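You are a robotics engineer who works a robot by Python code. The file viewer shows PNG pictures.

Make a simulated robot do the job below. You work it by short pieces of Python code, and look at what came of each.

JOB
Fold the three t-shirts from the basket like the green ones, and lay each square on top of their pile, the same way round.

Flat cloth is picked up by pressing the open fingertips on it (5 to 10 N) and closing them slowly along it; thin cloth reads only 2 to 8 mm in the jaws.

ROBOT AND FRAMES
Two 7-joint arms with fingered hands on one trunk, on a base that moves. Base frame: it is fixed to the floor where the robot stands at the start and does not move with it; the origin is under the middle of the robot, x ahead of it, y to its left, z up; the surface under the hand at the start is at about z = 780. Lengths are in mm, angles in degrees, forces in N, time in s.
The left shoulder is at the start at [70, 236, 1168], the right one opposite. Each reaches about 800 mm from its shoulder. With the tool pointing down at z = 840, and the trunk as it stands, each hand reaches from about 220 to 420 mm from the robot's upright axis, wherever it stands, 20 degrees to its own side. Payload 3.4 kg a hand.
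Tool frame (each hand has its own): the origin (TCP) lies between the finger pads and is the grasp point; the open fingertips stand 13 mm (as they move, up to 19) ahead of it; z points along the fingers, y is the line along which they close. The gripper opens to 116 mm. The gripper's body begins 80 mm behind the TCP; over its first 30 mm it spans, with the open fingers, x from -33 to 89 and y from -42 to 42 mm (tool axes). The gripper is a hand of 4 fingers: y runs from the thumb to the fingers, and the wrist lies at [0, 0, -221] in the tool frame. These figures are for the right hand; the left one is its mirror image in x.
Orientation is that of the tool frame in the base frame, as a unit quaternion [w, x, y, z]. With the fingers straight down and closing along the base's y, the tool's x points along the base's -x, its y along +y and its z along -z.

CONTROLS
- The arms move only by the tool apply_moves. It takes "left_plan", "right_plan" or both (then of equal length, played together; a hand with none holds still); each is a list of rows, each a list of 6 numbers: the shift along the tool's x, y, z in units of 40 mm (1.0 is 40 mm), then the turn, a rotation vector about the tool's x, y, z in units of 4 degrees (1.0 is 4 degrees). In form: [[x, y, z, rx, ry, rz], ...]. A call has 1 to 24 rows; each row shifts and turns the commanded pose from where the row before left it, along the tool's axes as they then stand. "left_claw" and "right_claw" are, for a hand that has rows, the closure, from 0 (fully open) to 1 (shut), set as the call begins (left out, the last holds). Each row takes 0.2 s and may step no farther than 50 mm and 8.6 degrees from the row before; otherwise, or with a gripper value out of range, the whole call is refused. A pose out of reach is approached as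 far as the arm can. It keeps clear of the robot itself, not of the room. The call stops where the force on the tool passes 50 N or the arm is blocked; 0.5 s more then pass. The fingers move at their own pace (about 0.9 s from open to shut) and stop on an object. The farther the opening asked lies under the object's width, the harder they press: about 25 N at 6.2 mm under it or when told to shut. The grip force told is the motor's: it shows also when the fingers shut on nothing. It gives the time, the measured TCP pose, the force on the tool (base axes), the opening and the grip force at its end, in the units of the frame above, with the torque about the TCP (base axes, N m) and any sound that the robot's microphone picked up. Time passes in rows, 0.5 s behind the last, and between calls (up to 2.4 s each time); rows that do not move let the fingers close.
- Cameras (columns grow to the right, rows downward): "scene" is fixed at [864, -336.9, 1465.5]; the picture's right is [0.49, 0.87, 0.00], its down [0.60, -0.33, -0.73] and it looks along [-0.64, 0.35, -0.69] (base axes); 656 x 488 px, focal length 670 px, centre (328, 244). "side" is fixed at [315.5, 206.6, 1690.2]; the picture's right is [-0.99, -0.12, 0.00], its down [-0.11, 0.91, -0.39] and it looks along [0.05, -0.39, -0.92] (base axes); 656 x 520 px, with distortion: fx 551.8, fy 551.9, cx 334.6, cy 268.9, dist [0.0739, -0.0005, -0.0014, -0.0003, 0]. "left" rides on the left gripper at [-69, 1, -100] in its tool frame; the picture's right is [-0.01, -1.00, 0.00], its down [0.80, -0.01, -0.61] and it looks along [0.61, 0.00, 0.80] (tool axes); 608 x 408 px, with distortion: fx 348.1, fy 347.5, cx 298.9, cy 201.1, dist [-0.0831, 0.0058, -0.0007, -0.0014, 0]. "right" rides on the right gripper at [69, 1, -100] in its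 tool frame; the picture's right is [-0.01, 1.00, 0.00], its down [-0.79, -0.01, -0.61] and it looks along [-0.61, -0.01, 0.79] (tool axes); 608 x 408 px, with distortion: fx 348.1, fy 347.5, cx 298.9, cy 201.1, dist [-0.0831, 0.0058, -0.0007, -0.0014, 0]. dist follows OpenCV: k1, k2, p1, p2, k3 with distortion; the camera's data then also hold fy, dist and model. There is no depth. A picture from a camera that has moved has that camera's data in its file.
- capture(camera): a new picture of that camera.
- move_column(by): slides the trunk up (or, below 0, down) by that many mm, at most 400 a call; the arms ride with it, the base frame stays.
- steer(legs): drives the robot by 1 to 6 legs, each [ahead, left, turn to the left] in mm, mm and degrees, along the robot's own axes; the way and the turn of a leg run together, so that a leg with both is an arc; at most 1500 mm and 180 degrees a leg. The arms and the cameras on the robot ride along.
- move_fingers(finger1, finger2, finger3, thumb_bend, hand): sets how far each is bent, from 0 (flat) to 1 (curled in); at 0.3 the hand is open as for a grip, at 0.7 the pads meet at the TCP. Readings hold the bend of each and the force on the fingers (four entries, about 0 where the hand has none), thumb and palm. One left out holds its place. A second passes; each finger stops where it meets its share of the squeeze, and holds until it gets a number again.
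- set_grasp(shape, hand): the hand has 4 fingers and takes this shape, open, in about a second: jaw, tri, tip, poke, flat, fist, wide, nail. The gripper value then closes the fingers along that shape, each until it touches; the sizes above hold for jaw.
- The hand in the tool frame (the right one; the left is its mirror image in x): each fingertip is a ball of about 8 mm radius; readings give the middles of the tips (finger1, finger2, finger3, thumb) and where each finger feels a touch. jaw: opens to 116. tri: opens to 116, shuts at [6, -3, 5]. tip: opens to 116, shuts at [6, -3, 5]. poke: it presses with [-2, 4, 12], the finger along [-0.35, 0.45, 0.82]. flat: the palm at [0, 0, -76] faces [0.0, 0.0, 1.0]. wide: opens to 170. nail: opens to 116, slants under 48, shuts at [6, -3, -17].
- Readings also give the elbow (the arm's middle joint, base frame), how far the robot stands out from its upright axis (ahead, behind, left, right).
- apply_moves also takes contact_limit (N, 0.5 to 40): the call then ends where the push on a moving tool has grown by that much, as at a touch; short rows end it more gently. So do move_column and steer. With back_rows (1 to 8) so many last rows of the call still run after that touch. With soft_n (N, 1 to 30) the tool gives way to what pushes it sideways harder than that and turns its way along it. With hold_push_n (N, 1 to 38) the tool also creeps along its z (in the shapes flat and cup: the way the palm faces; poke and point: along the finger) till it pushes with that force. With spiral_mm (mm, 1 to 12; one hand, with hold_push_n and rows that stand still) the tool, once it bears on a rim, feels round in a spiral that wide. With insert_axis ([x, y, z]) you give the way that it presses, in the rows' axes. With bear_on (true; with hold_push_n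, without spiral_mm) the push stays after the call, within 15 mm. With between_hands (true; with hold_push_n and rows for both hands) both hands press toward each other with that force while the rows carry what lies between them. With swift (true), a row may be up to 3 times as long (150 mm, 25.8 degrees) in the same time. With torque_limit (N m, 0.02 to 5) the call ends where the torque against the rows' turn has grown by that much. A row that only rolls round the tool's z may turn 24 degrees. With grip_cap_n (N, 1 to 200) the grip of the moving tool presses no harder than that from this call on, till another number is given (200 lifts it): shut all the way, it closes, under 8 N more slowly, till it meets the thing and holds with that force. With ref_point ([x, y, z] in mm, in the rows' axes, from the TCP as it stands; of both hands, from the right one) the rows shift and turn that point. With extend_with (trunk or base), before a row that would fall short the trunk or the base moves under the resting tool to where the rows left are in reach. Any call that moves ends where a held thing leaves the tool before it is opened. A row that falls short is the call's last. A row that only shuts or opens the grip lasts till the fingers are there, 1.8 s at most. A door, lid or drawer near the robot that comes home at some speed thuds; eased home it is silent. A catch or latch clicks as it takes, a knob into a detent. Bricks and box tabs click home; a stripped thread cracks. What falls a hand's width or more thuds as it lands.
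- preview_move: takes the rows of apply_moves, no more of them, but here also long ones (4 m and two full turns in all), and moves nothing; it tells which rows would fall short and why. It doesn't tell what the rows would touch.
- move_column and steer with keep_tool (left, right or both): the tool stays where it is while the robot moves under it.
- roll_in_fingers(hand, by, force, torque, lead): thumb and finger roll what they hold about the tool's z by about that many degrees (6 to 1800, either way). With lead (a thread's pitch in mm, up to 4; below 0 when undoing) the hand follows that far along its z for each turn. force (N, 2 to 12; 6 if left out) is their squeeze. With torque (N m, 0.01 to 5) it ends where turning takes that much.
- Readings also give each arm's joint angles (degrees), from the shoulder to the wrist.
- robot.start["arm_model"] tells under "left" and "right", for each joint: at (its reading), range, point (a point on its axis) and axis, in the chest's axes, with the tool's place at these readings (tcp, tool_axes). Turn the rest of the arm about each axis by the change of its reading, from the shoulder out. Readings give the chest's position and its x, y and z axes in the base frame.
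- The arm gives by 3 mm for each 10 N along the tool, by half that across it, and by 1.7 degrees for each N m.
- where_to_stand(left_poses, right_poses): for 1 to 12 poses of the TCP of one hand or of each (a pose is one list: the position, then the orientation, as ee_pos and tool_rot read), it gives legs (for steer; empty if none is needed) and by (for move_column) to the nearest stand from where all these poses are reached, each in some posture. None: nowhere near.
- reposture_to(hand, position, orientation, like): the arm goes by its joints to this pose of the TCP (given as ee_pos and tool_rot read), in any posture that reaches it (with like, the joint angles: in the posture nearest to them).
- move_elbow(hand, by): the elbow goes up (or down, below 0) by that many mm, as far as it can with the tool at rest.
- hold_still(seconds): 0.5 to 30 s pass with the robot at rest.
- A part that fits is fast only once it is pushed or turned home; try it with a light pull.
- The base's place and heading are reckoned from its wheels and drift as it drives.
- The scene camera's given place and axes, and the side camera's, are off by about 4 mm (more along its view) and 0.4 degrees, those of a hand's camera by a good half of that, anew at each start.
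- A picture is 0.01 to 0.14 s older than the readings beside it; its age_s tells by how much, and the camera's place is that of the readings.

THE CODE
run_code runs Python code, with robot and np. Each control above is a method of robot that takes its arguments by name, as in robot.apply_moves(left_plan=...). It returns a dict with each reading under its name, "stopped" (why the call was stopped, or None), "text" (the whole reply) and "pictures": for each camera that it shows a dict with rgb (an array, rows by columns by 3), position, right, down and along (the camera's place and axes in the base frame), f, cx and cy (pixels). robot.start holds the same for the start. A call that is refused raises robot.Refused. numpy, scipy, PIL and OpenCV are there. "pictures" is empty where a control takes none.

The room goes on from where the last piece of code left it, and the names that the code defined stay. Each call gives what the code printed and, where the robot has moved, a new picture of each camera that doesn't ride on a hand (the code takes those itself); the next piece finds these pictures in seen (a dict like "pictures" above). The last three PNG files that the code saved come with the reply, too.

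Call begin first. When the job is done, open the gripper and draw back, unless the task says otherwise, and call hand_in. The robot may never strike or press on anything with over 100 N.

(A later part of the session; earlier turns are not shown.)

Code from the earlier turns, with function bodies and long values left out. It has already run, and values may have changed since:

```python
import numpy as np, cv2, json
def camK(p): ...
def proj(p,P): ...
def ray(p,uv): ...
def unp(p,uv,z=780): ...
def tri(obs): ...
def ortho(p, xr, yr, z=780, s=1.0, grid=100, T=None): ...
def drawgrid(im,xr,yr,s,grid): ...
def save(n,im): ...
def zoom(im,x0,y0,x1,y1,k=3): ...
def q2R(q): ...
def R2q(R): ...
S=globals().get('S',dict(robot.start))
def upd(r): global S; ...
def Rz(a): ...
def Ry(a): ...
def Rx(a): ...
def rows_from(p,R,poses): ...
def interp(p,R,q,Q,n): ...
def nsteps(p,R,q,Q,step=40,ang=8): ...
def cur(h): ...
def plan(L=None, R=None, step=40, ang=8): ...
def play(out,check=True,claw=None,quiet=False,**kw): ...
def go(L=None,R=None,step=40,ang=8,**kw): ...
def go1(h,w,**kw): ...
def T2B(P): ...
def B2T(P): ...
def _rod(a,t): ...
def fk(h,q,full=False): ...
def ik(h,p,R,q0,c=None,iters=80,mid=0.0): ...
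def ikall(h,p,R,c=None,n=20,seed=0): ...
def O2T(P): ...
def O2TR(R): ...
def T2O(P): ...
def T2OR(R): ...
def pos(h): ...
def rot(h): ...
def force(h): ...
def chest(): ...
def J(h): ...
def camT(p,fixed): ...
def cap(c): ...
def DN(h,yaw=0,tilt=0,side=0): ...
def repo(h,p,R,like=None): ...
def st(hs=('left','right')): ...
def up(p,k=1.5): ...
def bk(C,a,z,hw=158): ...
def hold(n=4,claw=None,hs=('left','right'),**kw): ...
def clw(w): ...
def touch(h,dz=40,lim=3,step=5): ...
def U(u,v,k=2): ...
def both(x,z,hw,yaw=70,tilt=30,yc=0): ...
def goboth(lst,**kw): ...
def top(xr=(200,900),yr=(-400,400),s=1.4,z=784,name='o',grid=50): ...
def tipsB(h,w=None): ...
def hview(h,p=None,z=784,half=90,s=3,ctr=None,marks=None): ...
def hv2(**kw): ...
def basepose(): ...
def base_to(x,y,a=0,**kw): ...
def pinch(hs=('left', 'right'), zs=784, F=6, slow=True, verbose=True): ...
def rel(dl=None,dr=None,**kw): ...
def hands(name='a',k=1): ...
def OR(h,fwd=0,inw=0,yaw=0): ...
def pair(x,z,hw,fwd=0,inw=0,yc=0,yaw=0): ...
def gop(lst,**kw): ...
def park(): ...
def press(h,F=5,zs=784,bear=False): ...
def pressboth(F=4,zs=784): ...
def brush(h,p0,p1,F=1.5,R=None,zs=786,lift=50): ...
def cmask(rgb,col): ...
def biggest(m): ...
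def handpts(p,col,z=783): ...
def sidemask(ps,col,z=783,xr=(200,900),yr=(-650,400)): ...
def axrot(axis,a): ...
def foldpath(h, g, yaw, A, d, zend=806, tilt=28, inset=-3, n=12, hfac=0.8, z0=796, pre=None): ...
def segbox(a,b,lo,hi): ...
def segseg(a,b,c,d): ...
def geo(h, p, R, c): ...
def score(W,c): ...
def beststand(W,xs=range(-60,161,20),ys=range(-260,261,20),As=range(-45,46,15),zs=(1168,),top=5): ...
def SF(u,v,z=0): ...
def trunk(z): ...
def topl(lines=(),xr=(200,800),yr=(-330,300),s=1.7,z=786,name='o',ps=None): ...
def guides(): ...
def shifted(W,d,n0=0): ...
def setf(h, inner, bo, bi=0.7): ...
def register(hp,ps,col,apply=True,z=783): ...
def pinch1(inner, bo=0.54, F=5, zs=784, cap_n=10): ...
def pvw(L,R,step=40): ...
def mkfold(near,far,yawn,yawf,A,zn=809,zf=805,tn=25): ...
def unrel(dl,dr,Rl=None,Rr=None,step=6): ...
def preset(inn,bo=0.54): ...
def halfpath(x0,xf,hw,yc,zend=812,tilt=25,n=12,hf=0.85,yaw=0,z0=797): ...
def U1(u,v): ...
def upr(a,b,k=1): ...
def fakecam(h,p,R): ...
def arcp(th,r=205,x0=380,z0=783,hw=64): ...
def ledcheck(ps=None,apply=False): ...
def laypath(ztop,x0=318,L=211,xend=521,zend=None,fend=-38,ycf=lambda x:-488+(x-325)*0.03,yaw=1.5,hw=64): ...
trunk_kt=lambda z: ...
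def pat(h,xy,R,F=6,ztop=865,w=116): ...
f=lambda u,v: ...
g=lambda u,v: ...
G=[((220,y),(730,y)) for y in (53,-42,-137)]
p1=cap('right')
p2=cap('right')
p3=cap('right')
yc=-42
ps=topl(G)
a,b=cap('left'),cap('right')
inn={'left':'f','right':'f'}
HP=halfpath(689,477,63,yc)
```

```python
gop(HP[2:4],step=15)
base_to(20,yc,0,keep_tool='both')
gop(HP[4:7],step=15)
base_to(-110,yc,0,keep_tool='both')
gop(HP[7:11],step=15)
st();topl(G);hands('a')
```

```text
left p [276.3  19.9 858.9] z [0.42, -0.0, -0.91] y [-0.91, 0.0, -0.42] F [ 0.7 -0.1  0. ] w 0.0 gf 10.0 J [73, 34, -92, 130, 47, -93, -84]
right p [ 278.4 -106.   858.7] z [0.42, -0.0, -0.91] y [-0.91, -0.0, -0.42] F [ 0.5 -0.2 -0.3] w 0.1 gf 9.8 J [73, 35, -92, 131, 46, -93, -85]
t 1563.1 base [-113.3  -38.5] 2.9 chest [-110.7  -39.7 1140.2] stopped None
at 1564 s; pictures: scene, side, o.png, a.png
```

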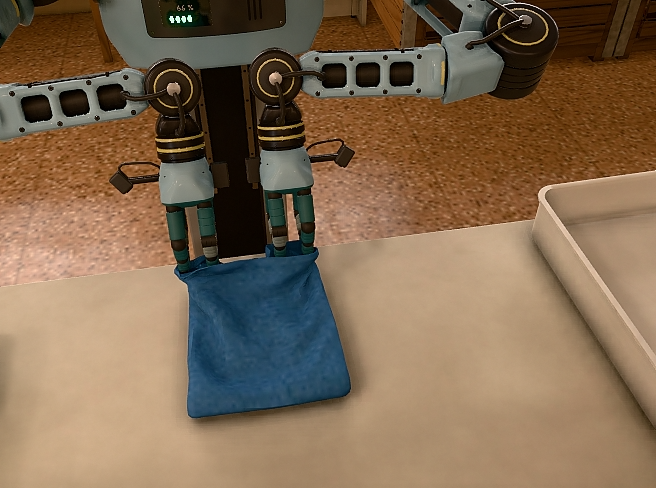

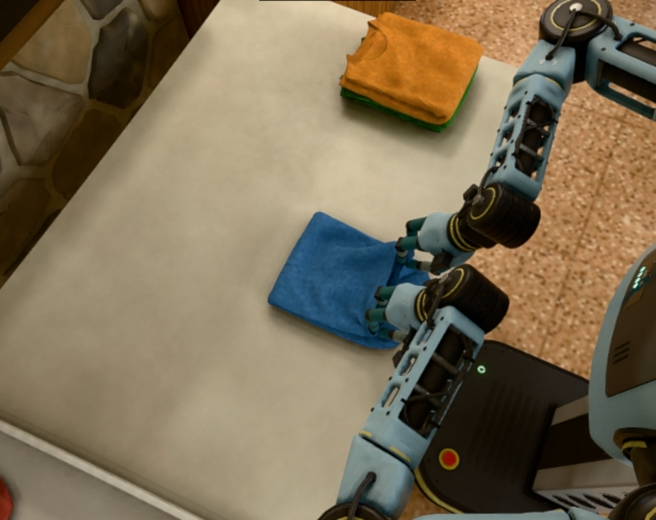

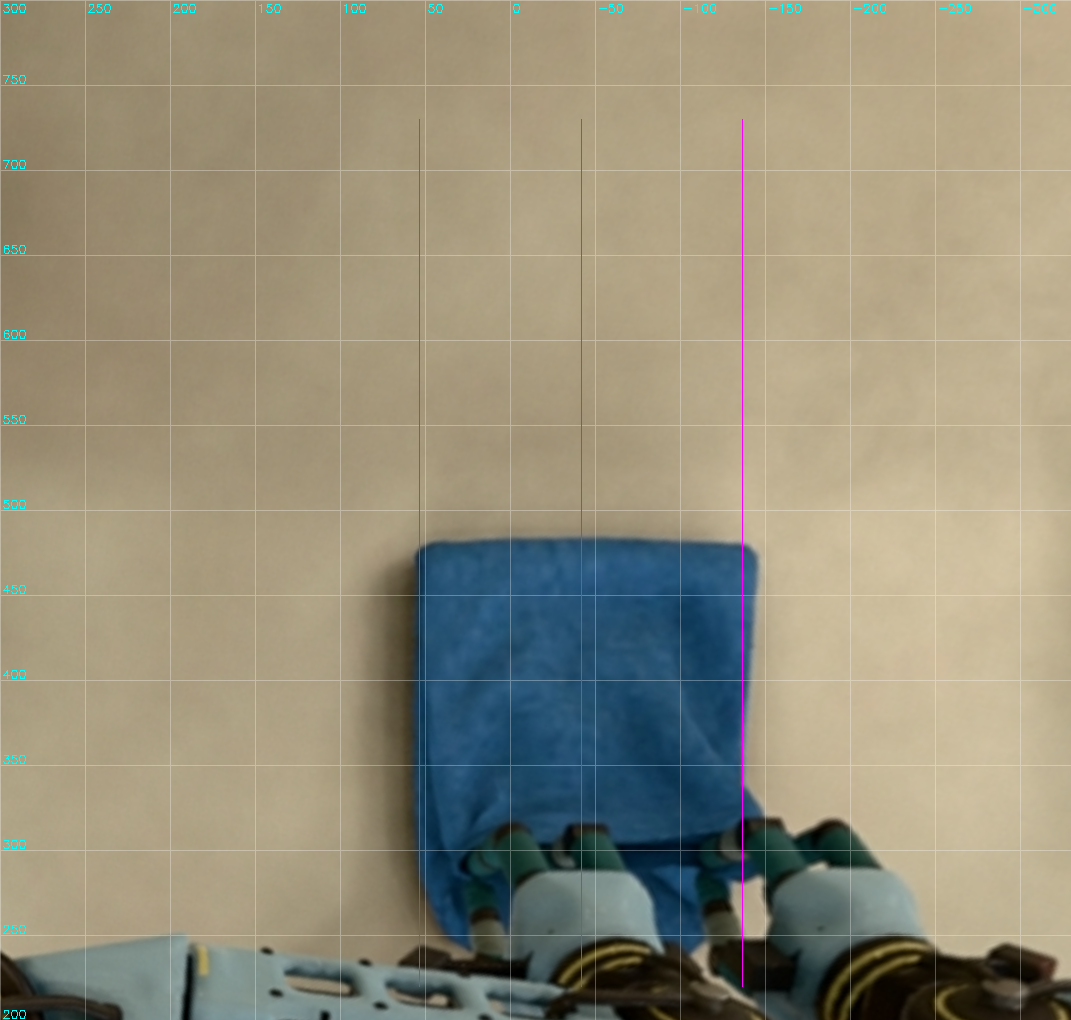

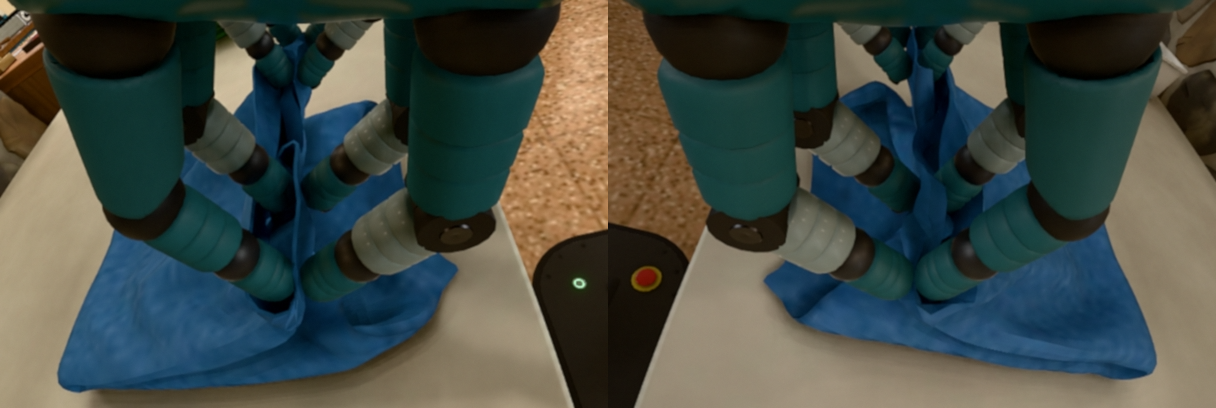

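```python
gop([(262,830,63,28,0,yc),(256,814,63,30,0,yc)],step=8)
hands('a')
for h in inn: setf(h,'t',0.6)
unrel([-24,0,4],[-24,0,4],step=5)
for i in range(2): rel([-5,0,25],[-5,0,25],step=10,quiet=True)
gop([(270,950,180,10,0,yc)],claw=0);park()
ps=topl(G,xr=(150,600),yr=(-250,170),s=2.2,z=800)
```

```text
stopped in row 5 (left hand): the held thing left the tool; the commanded pose is now the measured one
stopped in row 2 (right hand): the held thing left the tool; the commanded pose is now the measured one
at 1581 s; pictures: scene, side, a.png, o.png
```

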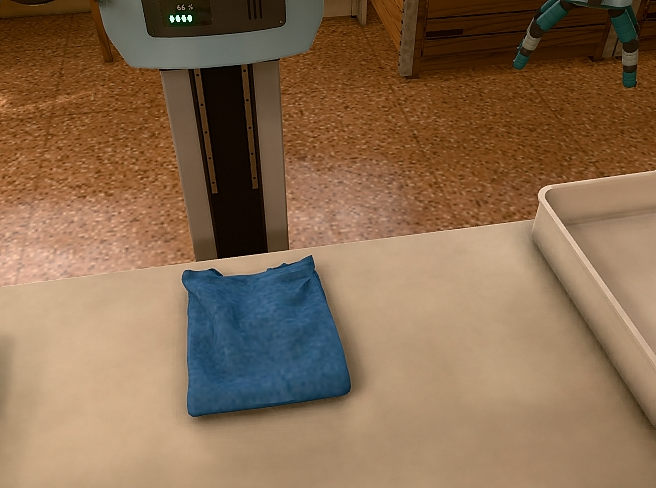

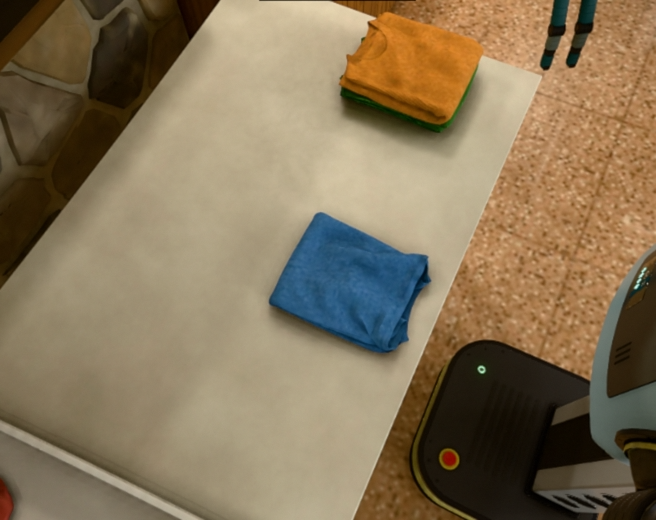

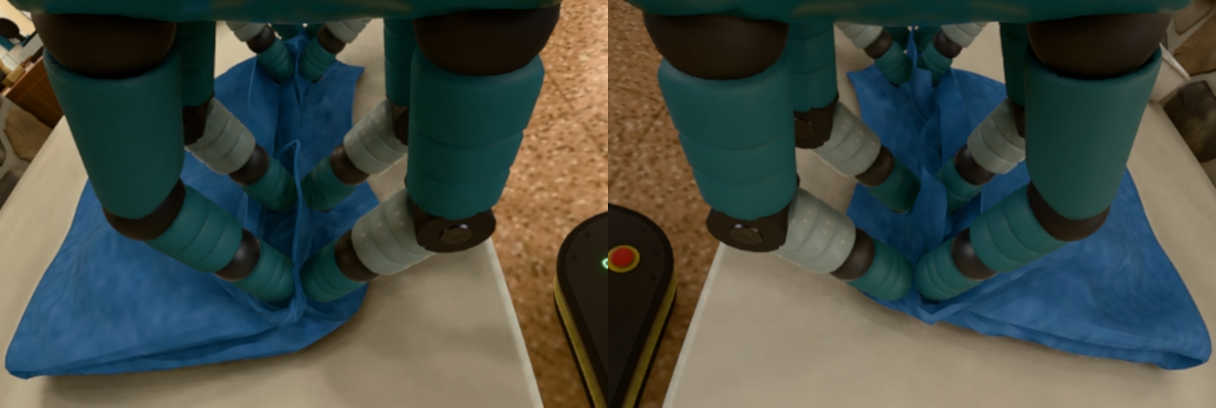

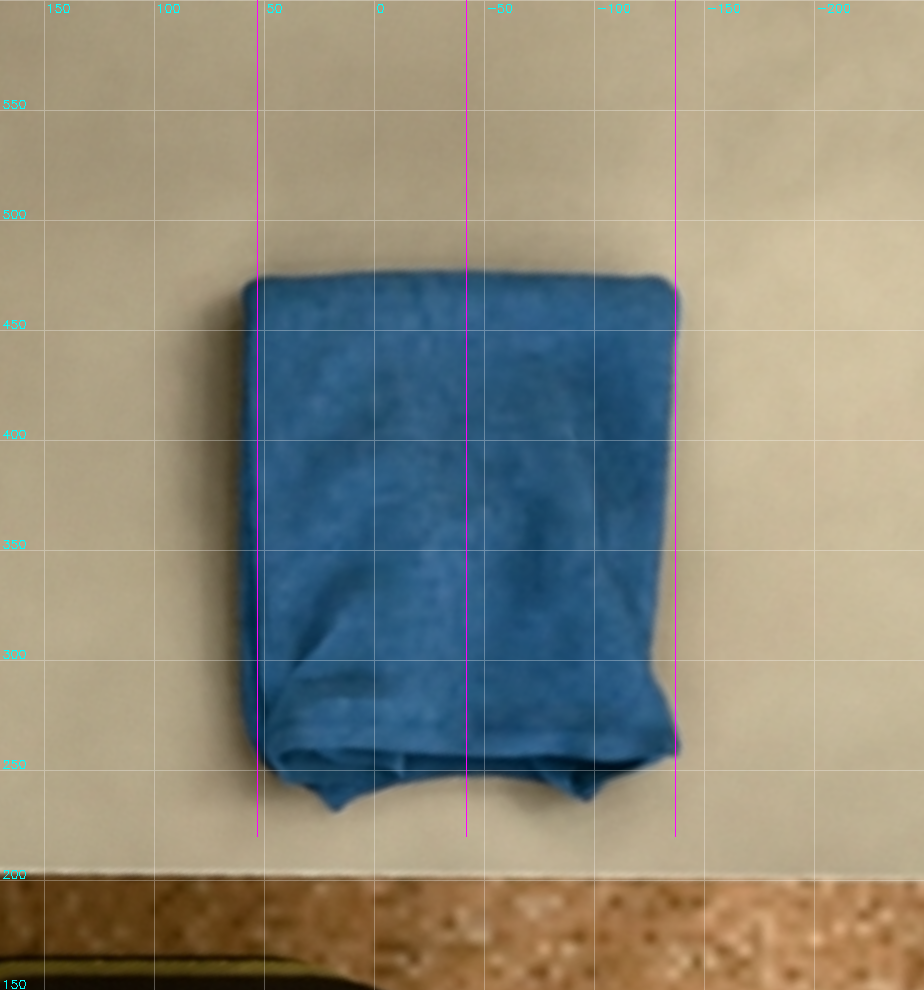

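```python
base_to(-110,yc,0)
ledcheck()
gop([(300,950,150,10,0,yc),(345,860,64,10,0,yc)],claw=clw(50))
pressboth(2.5,zs=800)
print(pos('left'),pos('right'))
rel([-99,0,0],[-99,0,0],step=7,hold_push_n=2.5)
for i in range(2): rel([0,0,25],[0,0,25],step=10,quiet=True)
gop([(250,950,180,10,0,yc)],claw=0)
base_to(-400,yc,0);trunk(1130)
ledcheck()
ps=topl(G,xr=(50,500),yr=(-250,170),s=2.2,z=795)
```

```text
LED offset [ 2.2 -5.4 -0. ] 43
[345.9  21.8 810.7] [ 344.9 -110.8  808.9]
LED offset [ 1.7 -2.8 -0. ] 51
at 1601 s; pictures: scene, side, o.png
```

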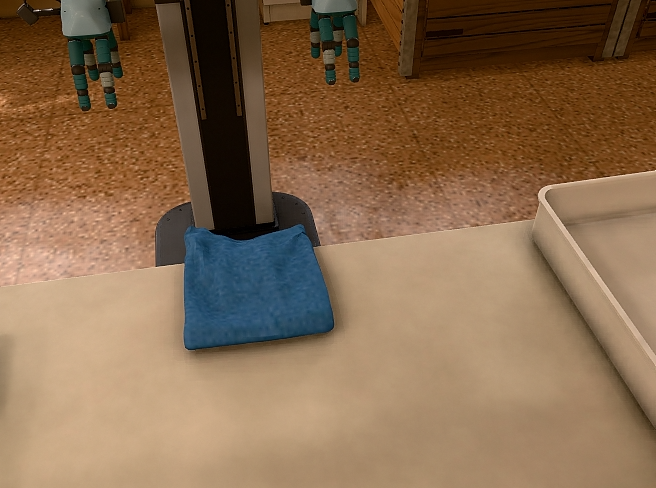

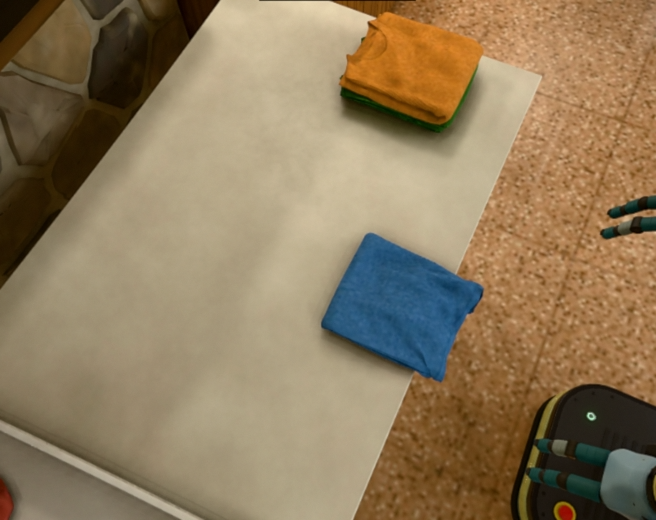

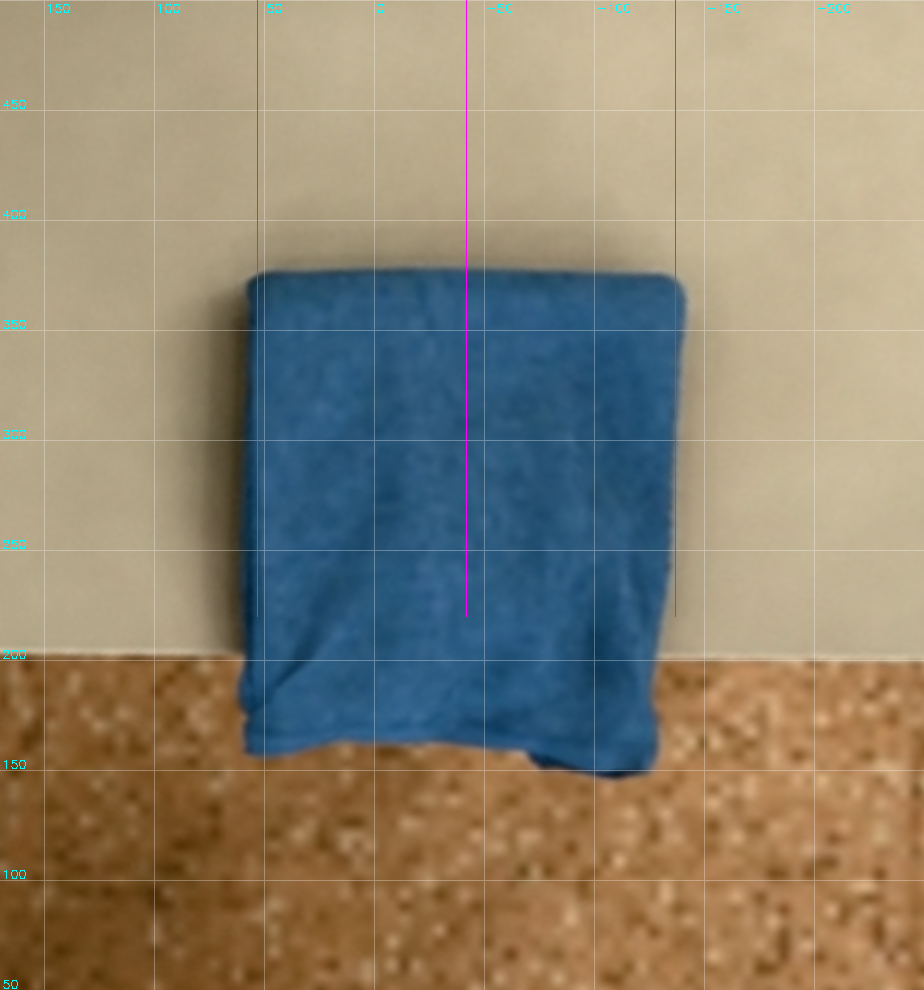

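```python
ledcheck(apply=True)
yc=-38
gop([(90,900,170,25,0,yc),(110,850,110,55,3,yc),(110,790,70,75,3,yc),(120,783,66,90,2,yc)],claw=0,step=25,contact_limit=10)
st();a,b=cap('left'),cap('right');save('a',upr(a,b,1.5))
```

```text
LED offset [ 1.7 -2.8 -0. ] 51
left p [119.7  28.5 783. ] z [1.0, -0.03, 0.0] y [0.0, -0.0, -1.0] F [-0.4  0.5 -0.1] w 115.0 gf 0.0 J [39, 28, -99, 91, -57, -79, -63]
right p [ 118.4 -106.9  781.1] z [1.0, 0.04, -0.0] y [-0.0, -0.0, -1.0] F [ 0.2 -0.  -0.4] w 116.3 gf 0.0 J [43, 23, -104, 88, -52, -82, -62]
t 1614.2 base [-397.7  -50.9] 3.1 chest [-393.2  -51.1 1138.3] stopped None
at 1614 s; pictures: scene, side, a.png
```

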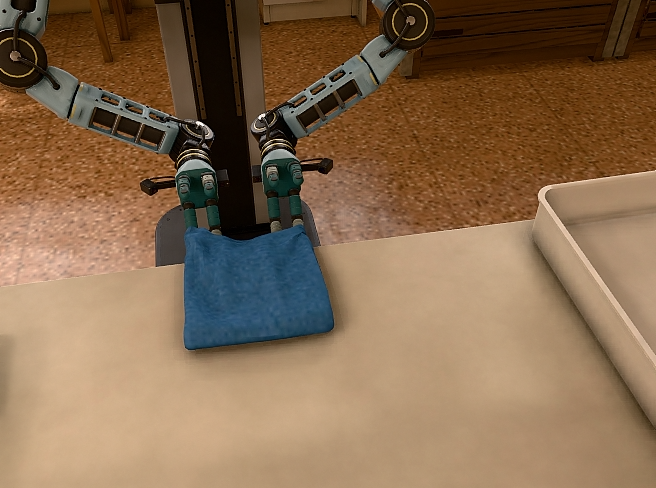

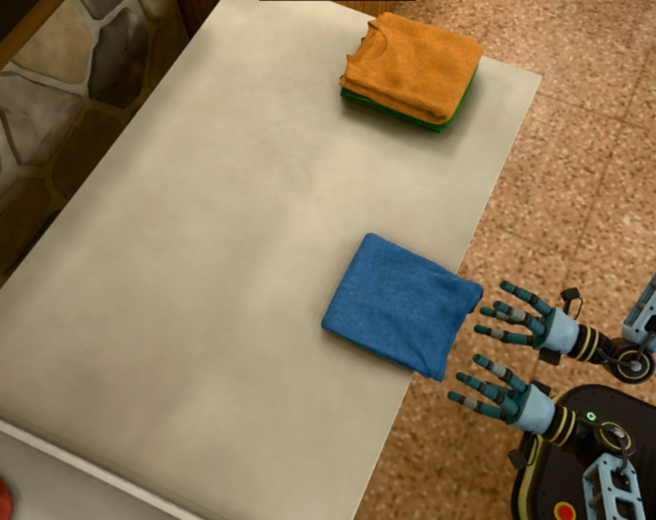

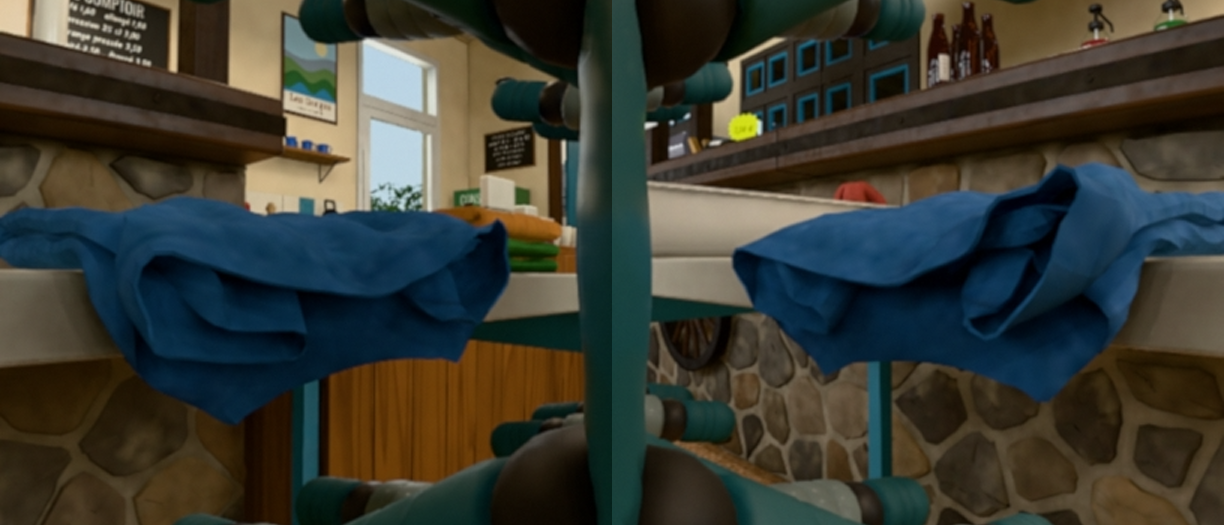

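```python
k=1.5
def ul(X,Y): # pixel of upr() left half -> raw
    r=Y+130*k;c=X; u=r; v=408*k-1-c; return U(u,v,k)
def ur(X,Y):
    r=Y+130*k;c=X-408*k; u=608*k-1-r; v=c; return U(u,v,k)
print(tri([(a,ul(233,423)),(b,ur(824,375))]),tri([(a,ul(458,362)),(b,ur(1042,402))]))
print(tri([(a,ul(303,357)),(b,ur(848,300))]),tri([(a,ul(503,222)),(b,ur(1062,166))]),tri([(a,ul(143,262)),(b,ur(735,255))]))
for h in ('left','right'): print([ (k_,S[k_]) for k_ in S if h in k_ and 'tip' in k_])
```

```text
(array([176. ,   4.9, 728.8]), [1.9, 1.9]) (array([ 162.5, -109.9,  739.6]), [1.9, 1.9])
(array([167.7, -18.7, 757.8]), [5.2, 5.2]) (array([ 147.7, -122.6,  805.6]), [1.5, 1.5]) (array([155.5,  46.5, 783.7]), [2.0, 2.0])
[('left_fingertips', [[-19.0, 66.5, 5.4], [19.6, 66.4, 4.4], [18.8, -66.5, 4.6], [-17.4, -65.9, 4.1]])]
[('right_fingertips', [[19.4, 65.7, 4.9], [-18.9, 65.9, 4.4], [-18.9, -66.7, 5.2], [17.8, -66.5, 5.6]])]
at 1614 s; pictures: none, as the robot has not moved
```

```python
gop([(130,772,64,90,1,yc),(179,772,63,90,1,yc),(179,781,63,90,1,yc)],step=10,contact_limit=4)
a0,b0=cap('left'),cap('right')
hold(8,1.0,grip_cap_n=12);hold(3)
st();a,b=cap('left'),cap('right');save('a',np.vstack([upr(a0,b0,1.3),upr(a,b,1.3)]))
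```

```text
left p [178.3  26.5 782.1] z [1.0, -0.02, 0.0] y [0.0, 0.0, -1.0] F [0.  0.7 4.6] w 0.2 gf 12.3 J [42, 23, -95, 80, -54, -72, -60]
right p [181.2 -98.7 782.3] z [1.0, 0.02, 0.0] y [0.0, -0.0, -1.0] F [-0.8 -0.6  3.9] w 0.0 gf 12.1 J [46, 18, -100, 76, -49, -75, -60]
t 1623.4 base [-397.6  -50.8] 3.1 chest [-394.6  -51.5 1139.2] stopped None
at 1623 s; pictures: scene, side, a.png
```

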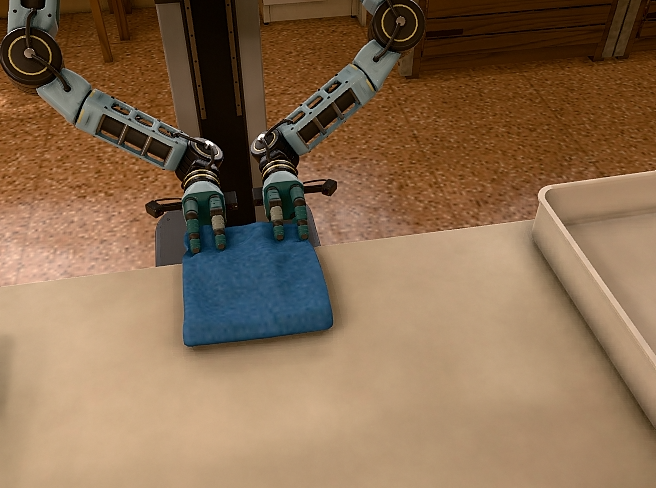

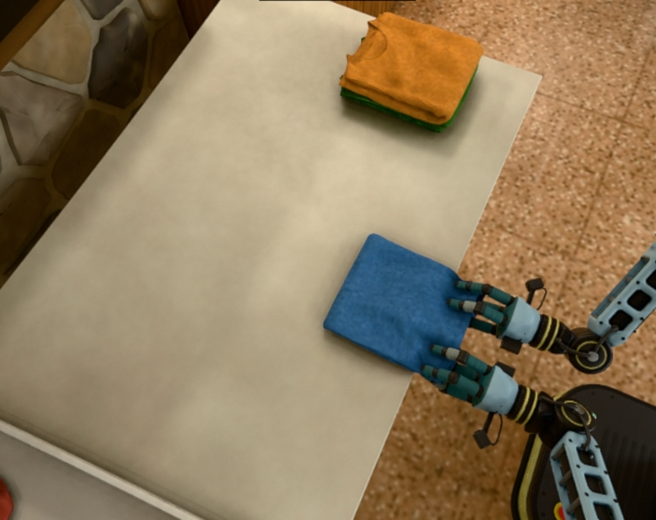

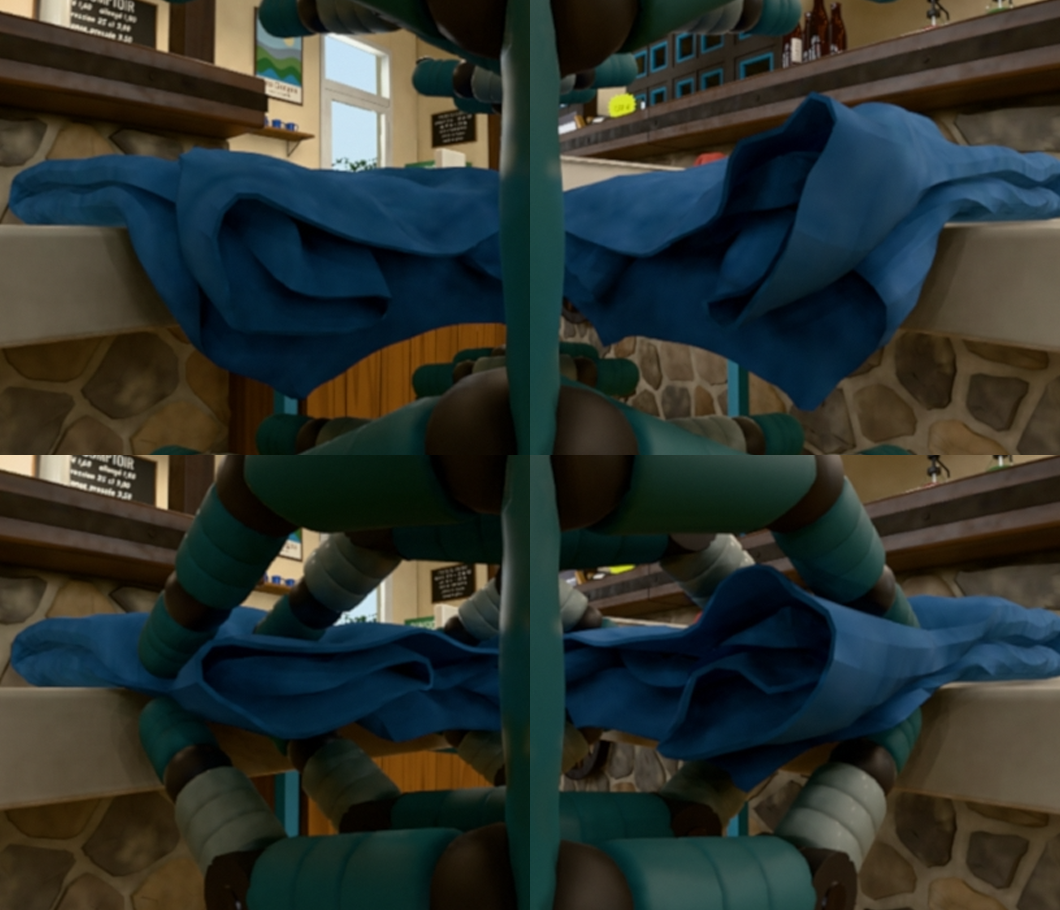

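```python
gop([arcp(t,r=200,hw=63) for t in (8,16,25,35,45)],step=15,contact_limit=12)
base_to(-200,yc,0,keep_tool='both')
gop([arcp(t,r=200,hw=63) for t in (60,75,88)]+[(375,1030,63,2,0,yc),(360,1090,63,0,0,yc)],step=15,contact_limit=12)
st()
```

```text
left p [ 358.8   23.8 1090. ] z [-0.0, -0.0, -1.0] y [-1.0, 0.0, 0.0] F [0.2 0.3 1.1] w 0.2 gf 12.0 J [102, 7, -73, 51, 88, -112, -135]
right p [ 360.4  -99.6 1090.3] z [-0.0, -0.0, -1.0] y [-1.0, -0.0, 0.0] F [ 0.5  0.  -0.7] w 0.0 gf 11.7 J [102, 7, -72, 51, 87, -112, -135]
t 1649.4 base [-205.3  -40.7] 3.1 chest [-196.5  -39.4 1138.3] stopped None
at 1649 s; pictures: scene, side
```

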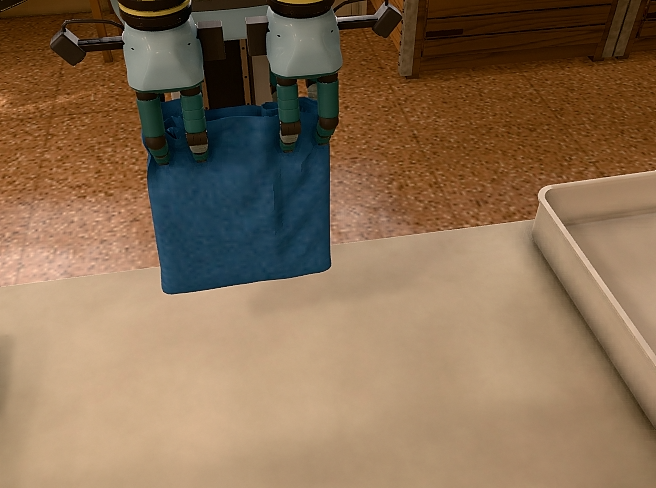

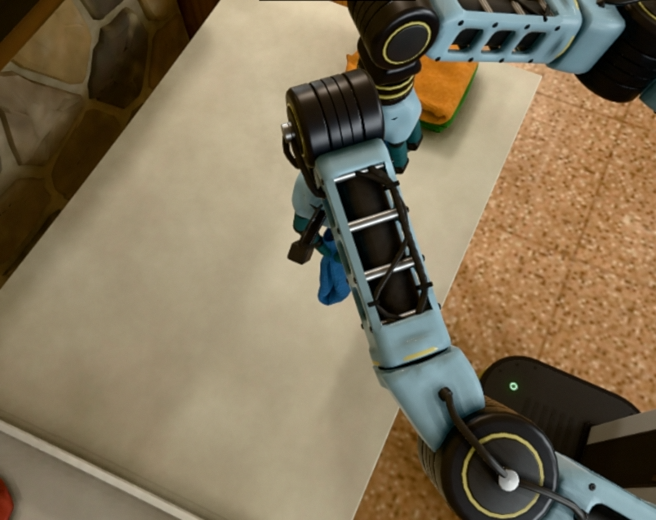

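```python
trunk(1168)
gop([(330,1105,63,0,0,yc)],step=15,contact_limit=12)
base_to(-150,-292,0)
ledcheck()
p=(pos('left')+pos('right'))/2;print(p,basepose())
gop([(315,1100,63,0,0,-488,1.5)],step=20,contact_limit=12)
hold(3)
st();a,b=hands('a',1)
ps=cap('side');sc=cap('scene')
save('h',np.hstack([ortho(q,(250,650),(-640,-340),z=843,s=1.4,grid=50) for q in (a,b,ps)]))
```

```text
LED offset [ 0.1 -3.7 -0. ] 36
[ 385.2 -298.7 1105.8] (np.float64(-144.62852438613345), np.float64(-299.07682771640987), np.float64(0.004251378205423428))
left p [ 312.3 -423.1 1099.3] z [0.0, 0.0, -1.0] y [-1.0, -0.02, -0.0] F [-0.3 -0.3 -0.4] w 0.2 gf 12.1 J [105, -15, -79, 50, 96, -105, -111]
right p [ 318.  -548.4 1100.2] z [0.0, 0.0, -1.0] y [-1.0, -0.03, -0.0] F [0.5 1.  0. ] w 0.0 gf 12.1 J [105, 55, -82, 100, 102, -108, -134]
t 1668.1 base [-144.6 -299.1] 2.8 chest [-140.4 -302.4 1170.7] stopped None
at 1668 s; pictures: scene, side, a.png, h.png
```

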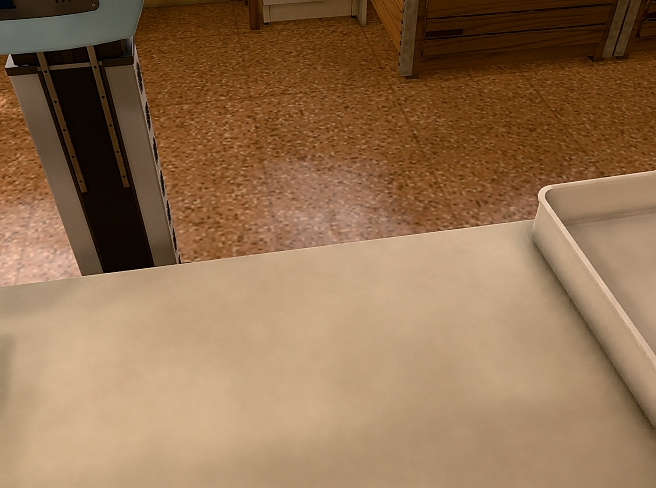

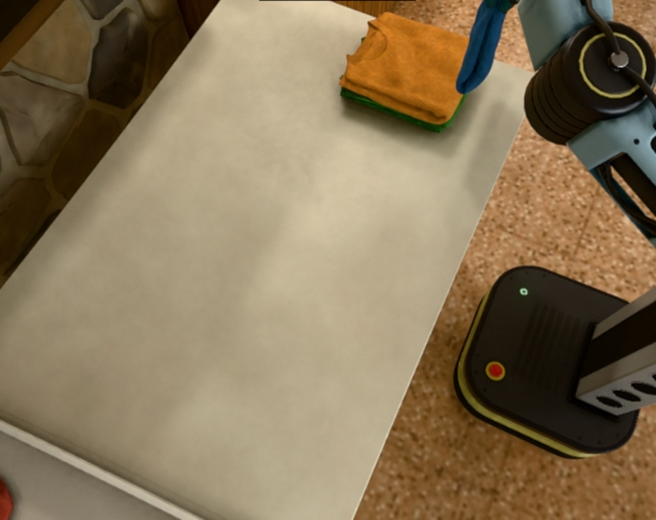

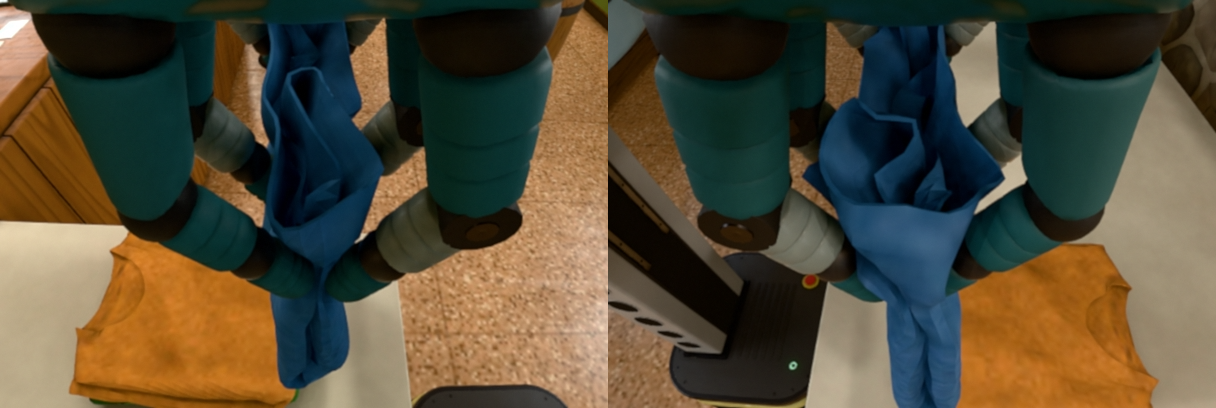

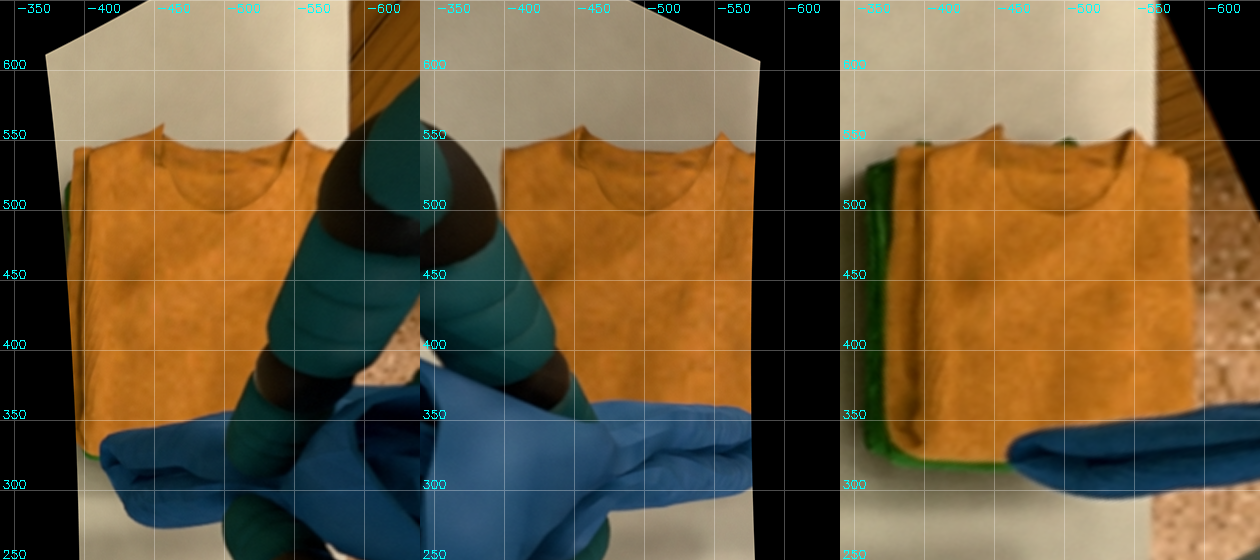

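```python
LP=laypath(845,x0=324,L=201,xend=513,zend=871,ycf=lambda x:-487+(x-325)*0.02,yaw=1.0,hw=63)
base_to(-20,-292,0,keep_tool='both')
gop([(324,1075,63,0,0,-487,1.0)]+LP[:5],step=10,contact_limit=10)
st();a,b=hands('a',1)
ps=cap('side');save('b',zoom(ps['rgb'],310,0,560,170,4))
```

```text
left p [ 404.7 -423.7  995.1] z [-0.28, -0.01, -0.96] y [-0.96, -0.02, 0.28] F [ 0.4 -0.1 -0.2] w 0.2 gf 11.7 J [94, -17, -87, 47, 106, -100, -114]
right p [ 406.5 -548.5  994.5] z [-0.28, -0.01, -0.96] y [-0.96, -0.01, 0.28] F [ 0.6 -0.  -0.4] w 0.0 gf 12.2 J [94, 56, -89, 100, 104, -105, -134]
t 1678.1 base [ -21.2 -293.2] 3.0 chest [ -17.6 -294.6 1174. ] stopped None
at 1679 s; pictures: scene, side, a.png, b.png
```

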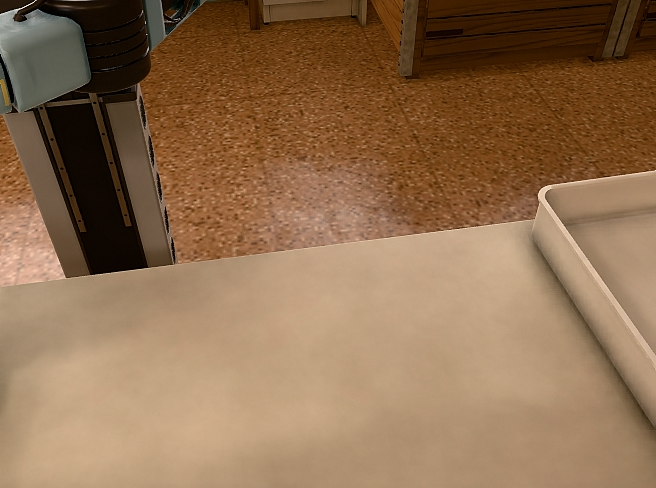

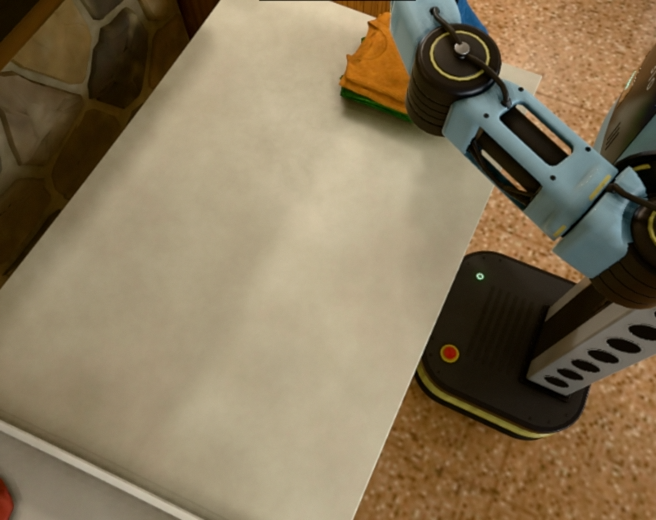

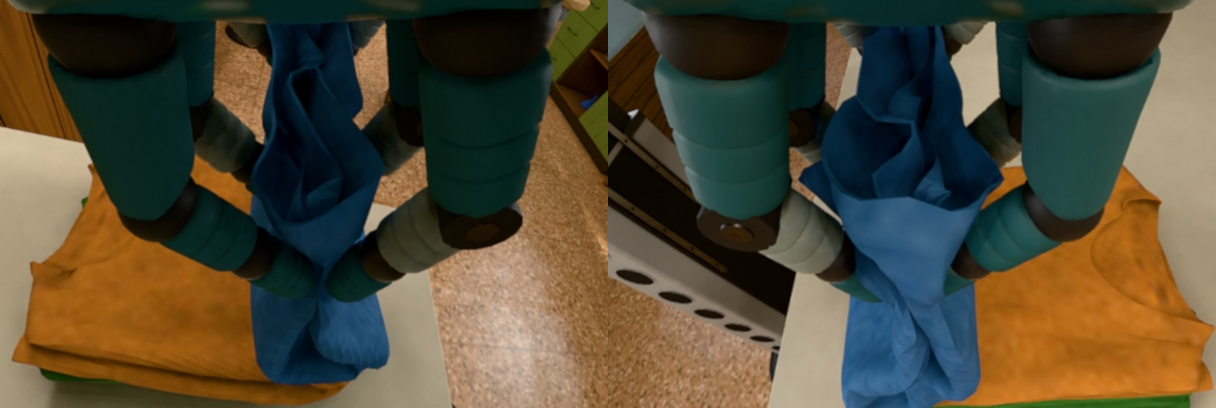

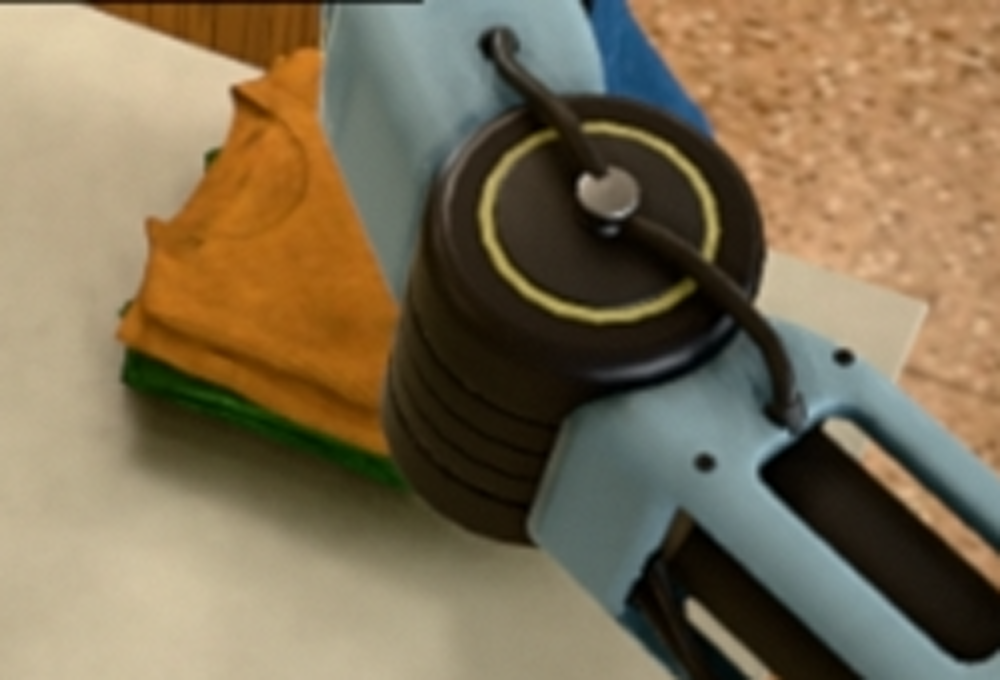

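```python
base_to(160,-290,0,keep_tool='both');trunk_kt(1135)
gop(LP[5:10],step=10,contact_limit=10)
st();a,b=hands('a',1)
save('h',np.hstack([ortho(q,(250,650),(-640,-340),z=855,s=1.6,grid=50) for q in (a,b)]))
```

```text
left p [ 482.7 -421.4  918.8] z [-0.59, -0.01, -0.8] y [-0.8, -0.02, 0.59] F [ 0.5  0.1 -0.1] w 0.2 gf 11.7 J [81, -12, -85, 59, 114, -101, -104]
right p [ 484.5 -546.4  918.9] z [-0.59, -0.01, -0.81] y [-0.81, -0.02, 0.59] F [-0.3  0.4  0.1] w 0.0 gf 11.8 J [85, 61, -90, 108, 113, -110, -129]
t 1689.8 base [ 162.2 -287.2] 2.7 chest [ 163.1 -290.6 1136.3] stopped None
at 1690 s; pictures: scene, side, a.png, h.png
```

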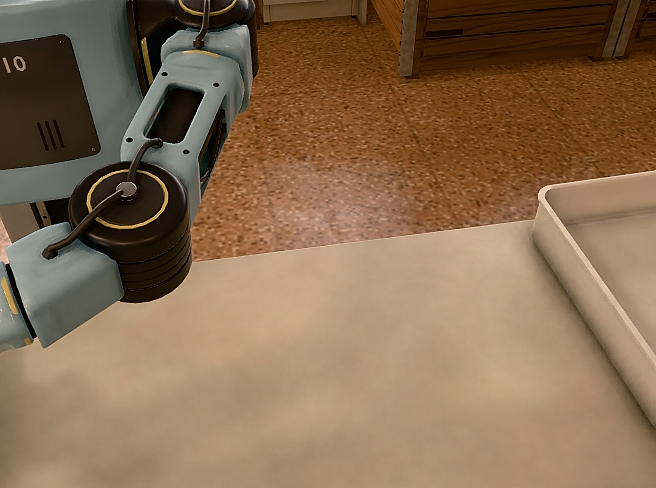

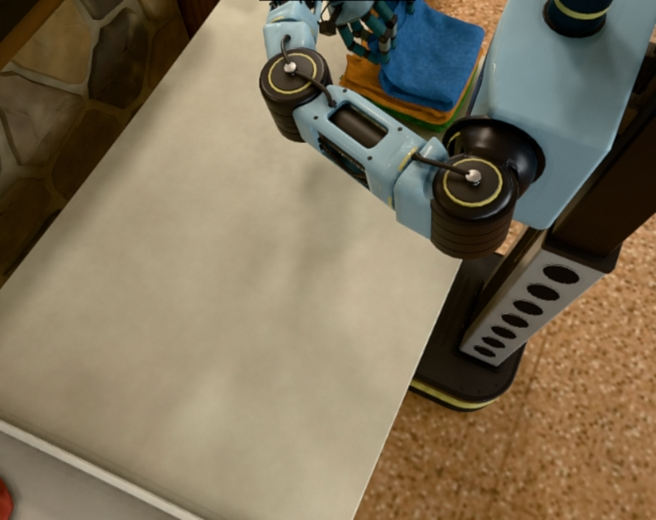

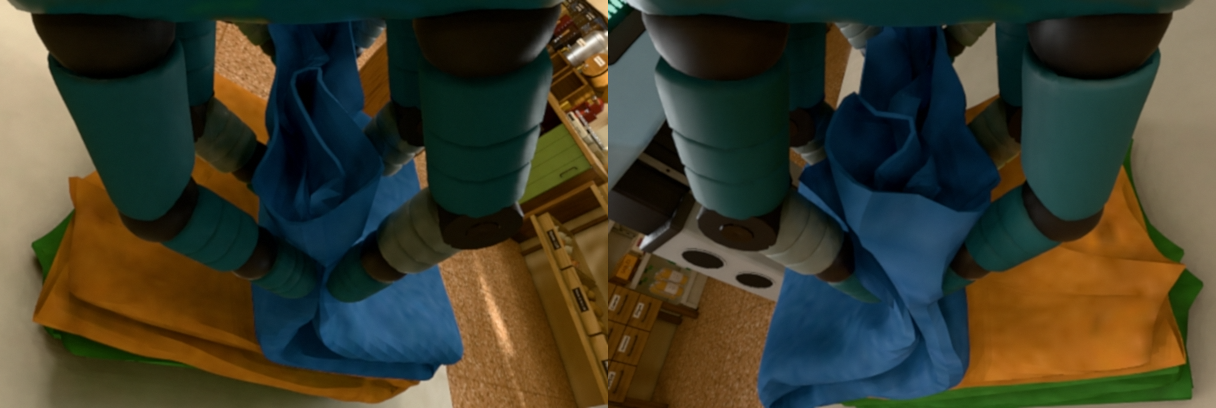

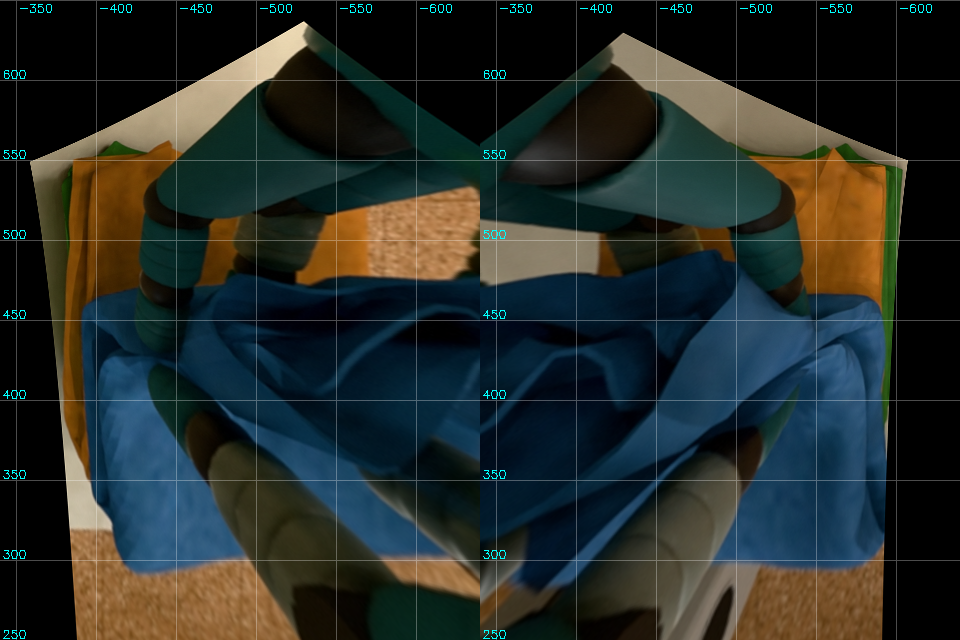

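```python
gop(LP[10:],step=8,contact_limit=8)
st();a,b=hands('a',1)
ps=cap('side');save('b',zoom(ps['rgb'],310,0,560,170,4))
```

```text
left p [ 509.8 -421.   872.1] z [-0.62, -0.01, -0.79] y [-0.79, -0.02, 0.62] F [-0.4 -0.6  0.3] w 0.2 gf 11.3 J [77, -19, -88, 42, 111, -103, -116]
right p [ 512.7 -547.2  869.5] z [-0.62, -0.01, -0.79] y [-0.79, -0.01, 0.62] F [-0.5  0.6  0.4] w 0.0 gf 12.1 J [80, 54, -92, 96, 108, -108, -136]
t 1695.2 base [ 162.2 -287.2] 2.7 chest [ 163.3 -290.4 1136.3] stopped None
at 1696 s; pictures: scene, side, a.png, b.png
```

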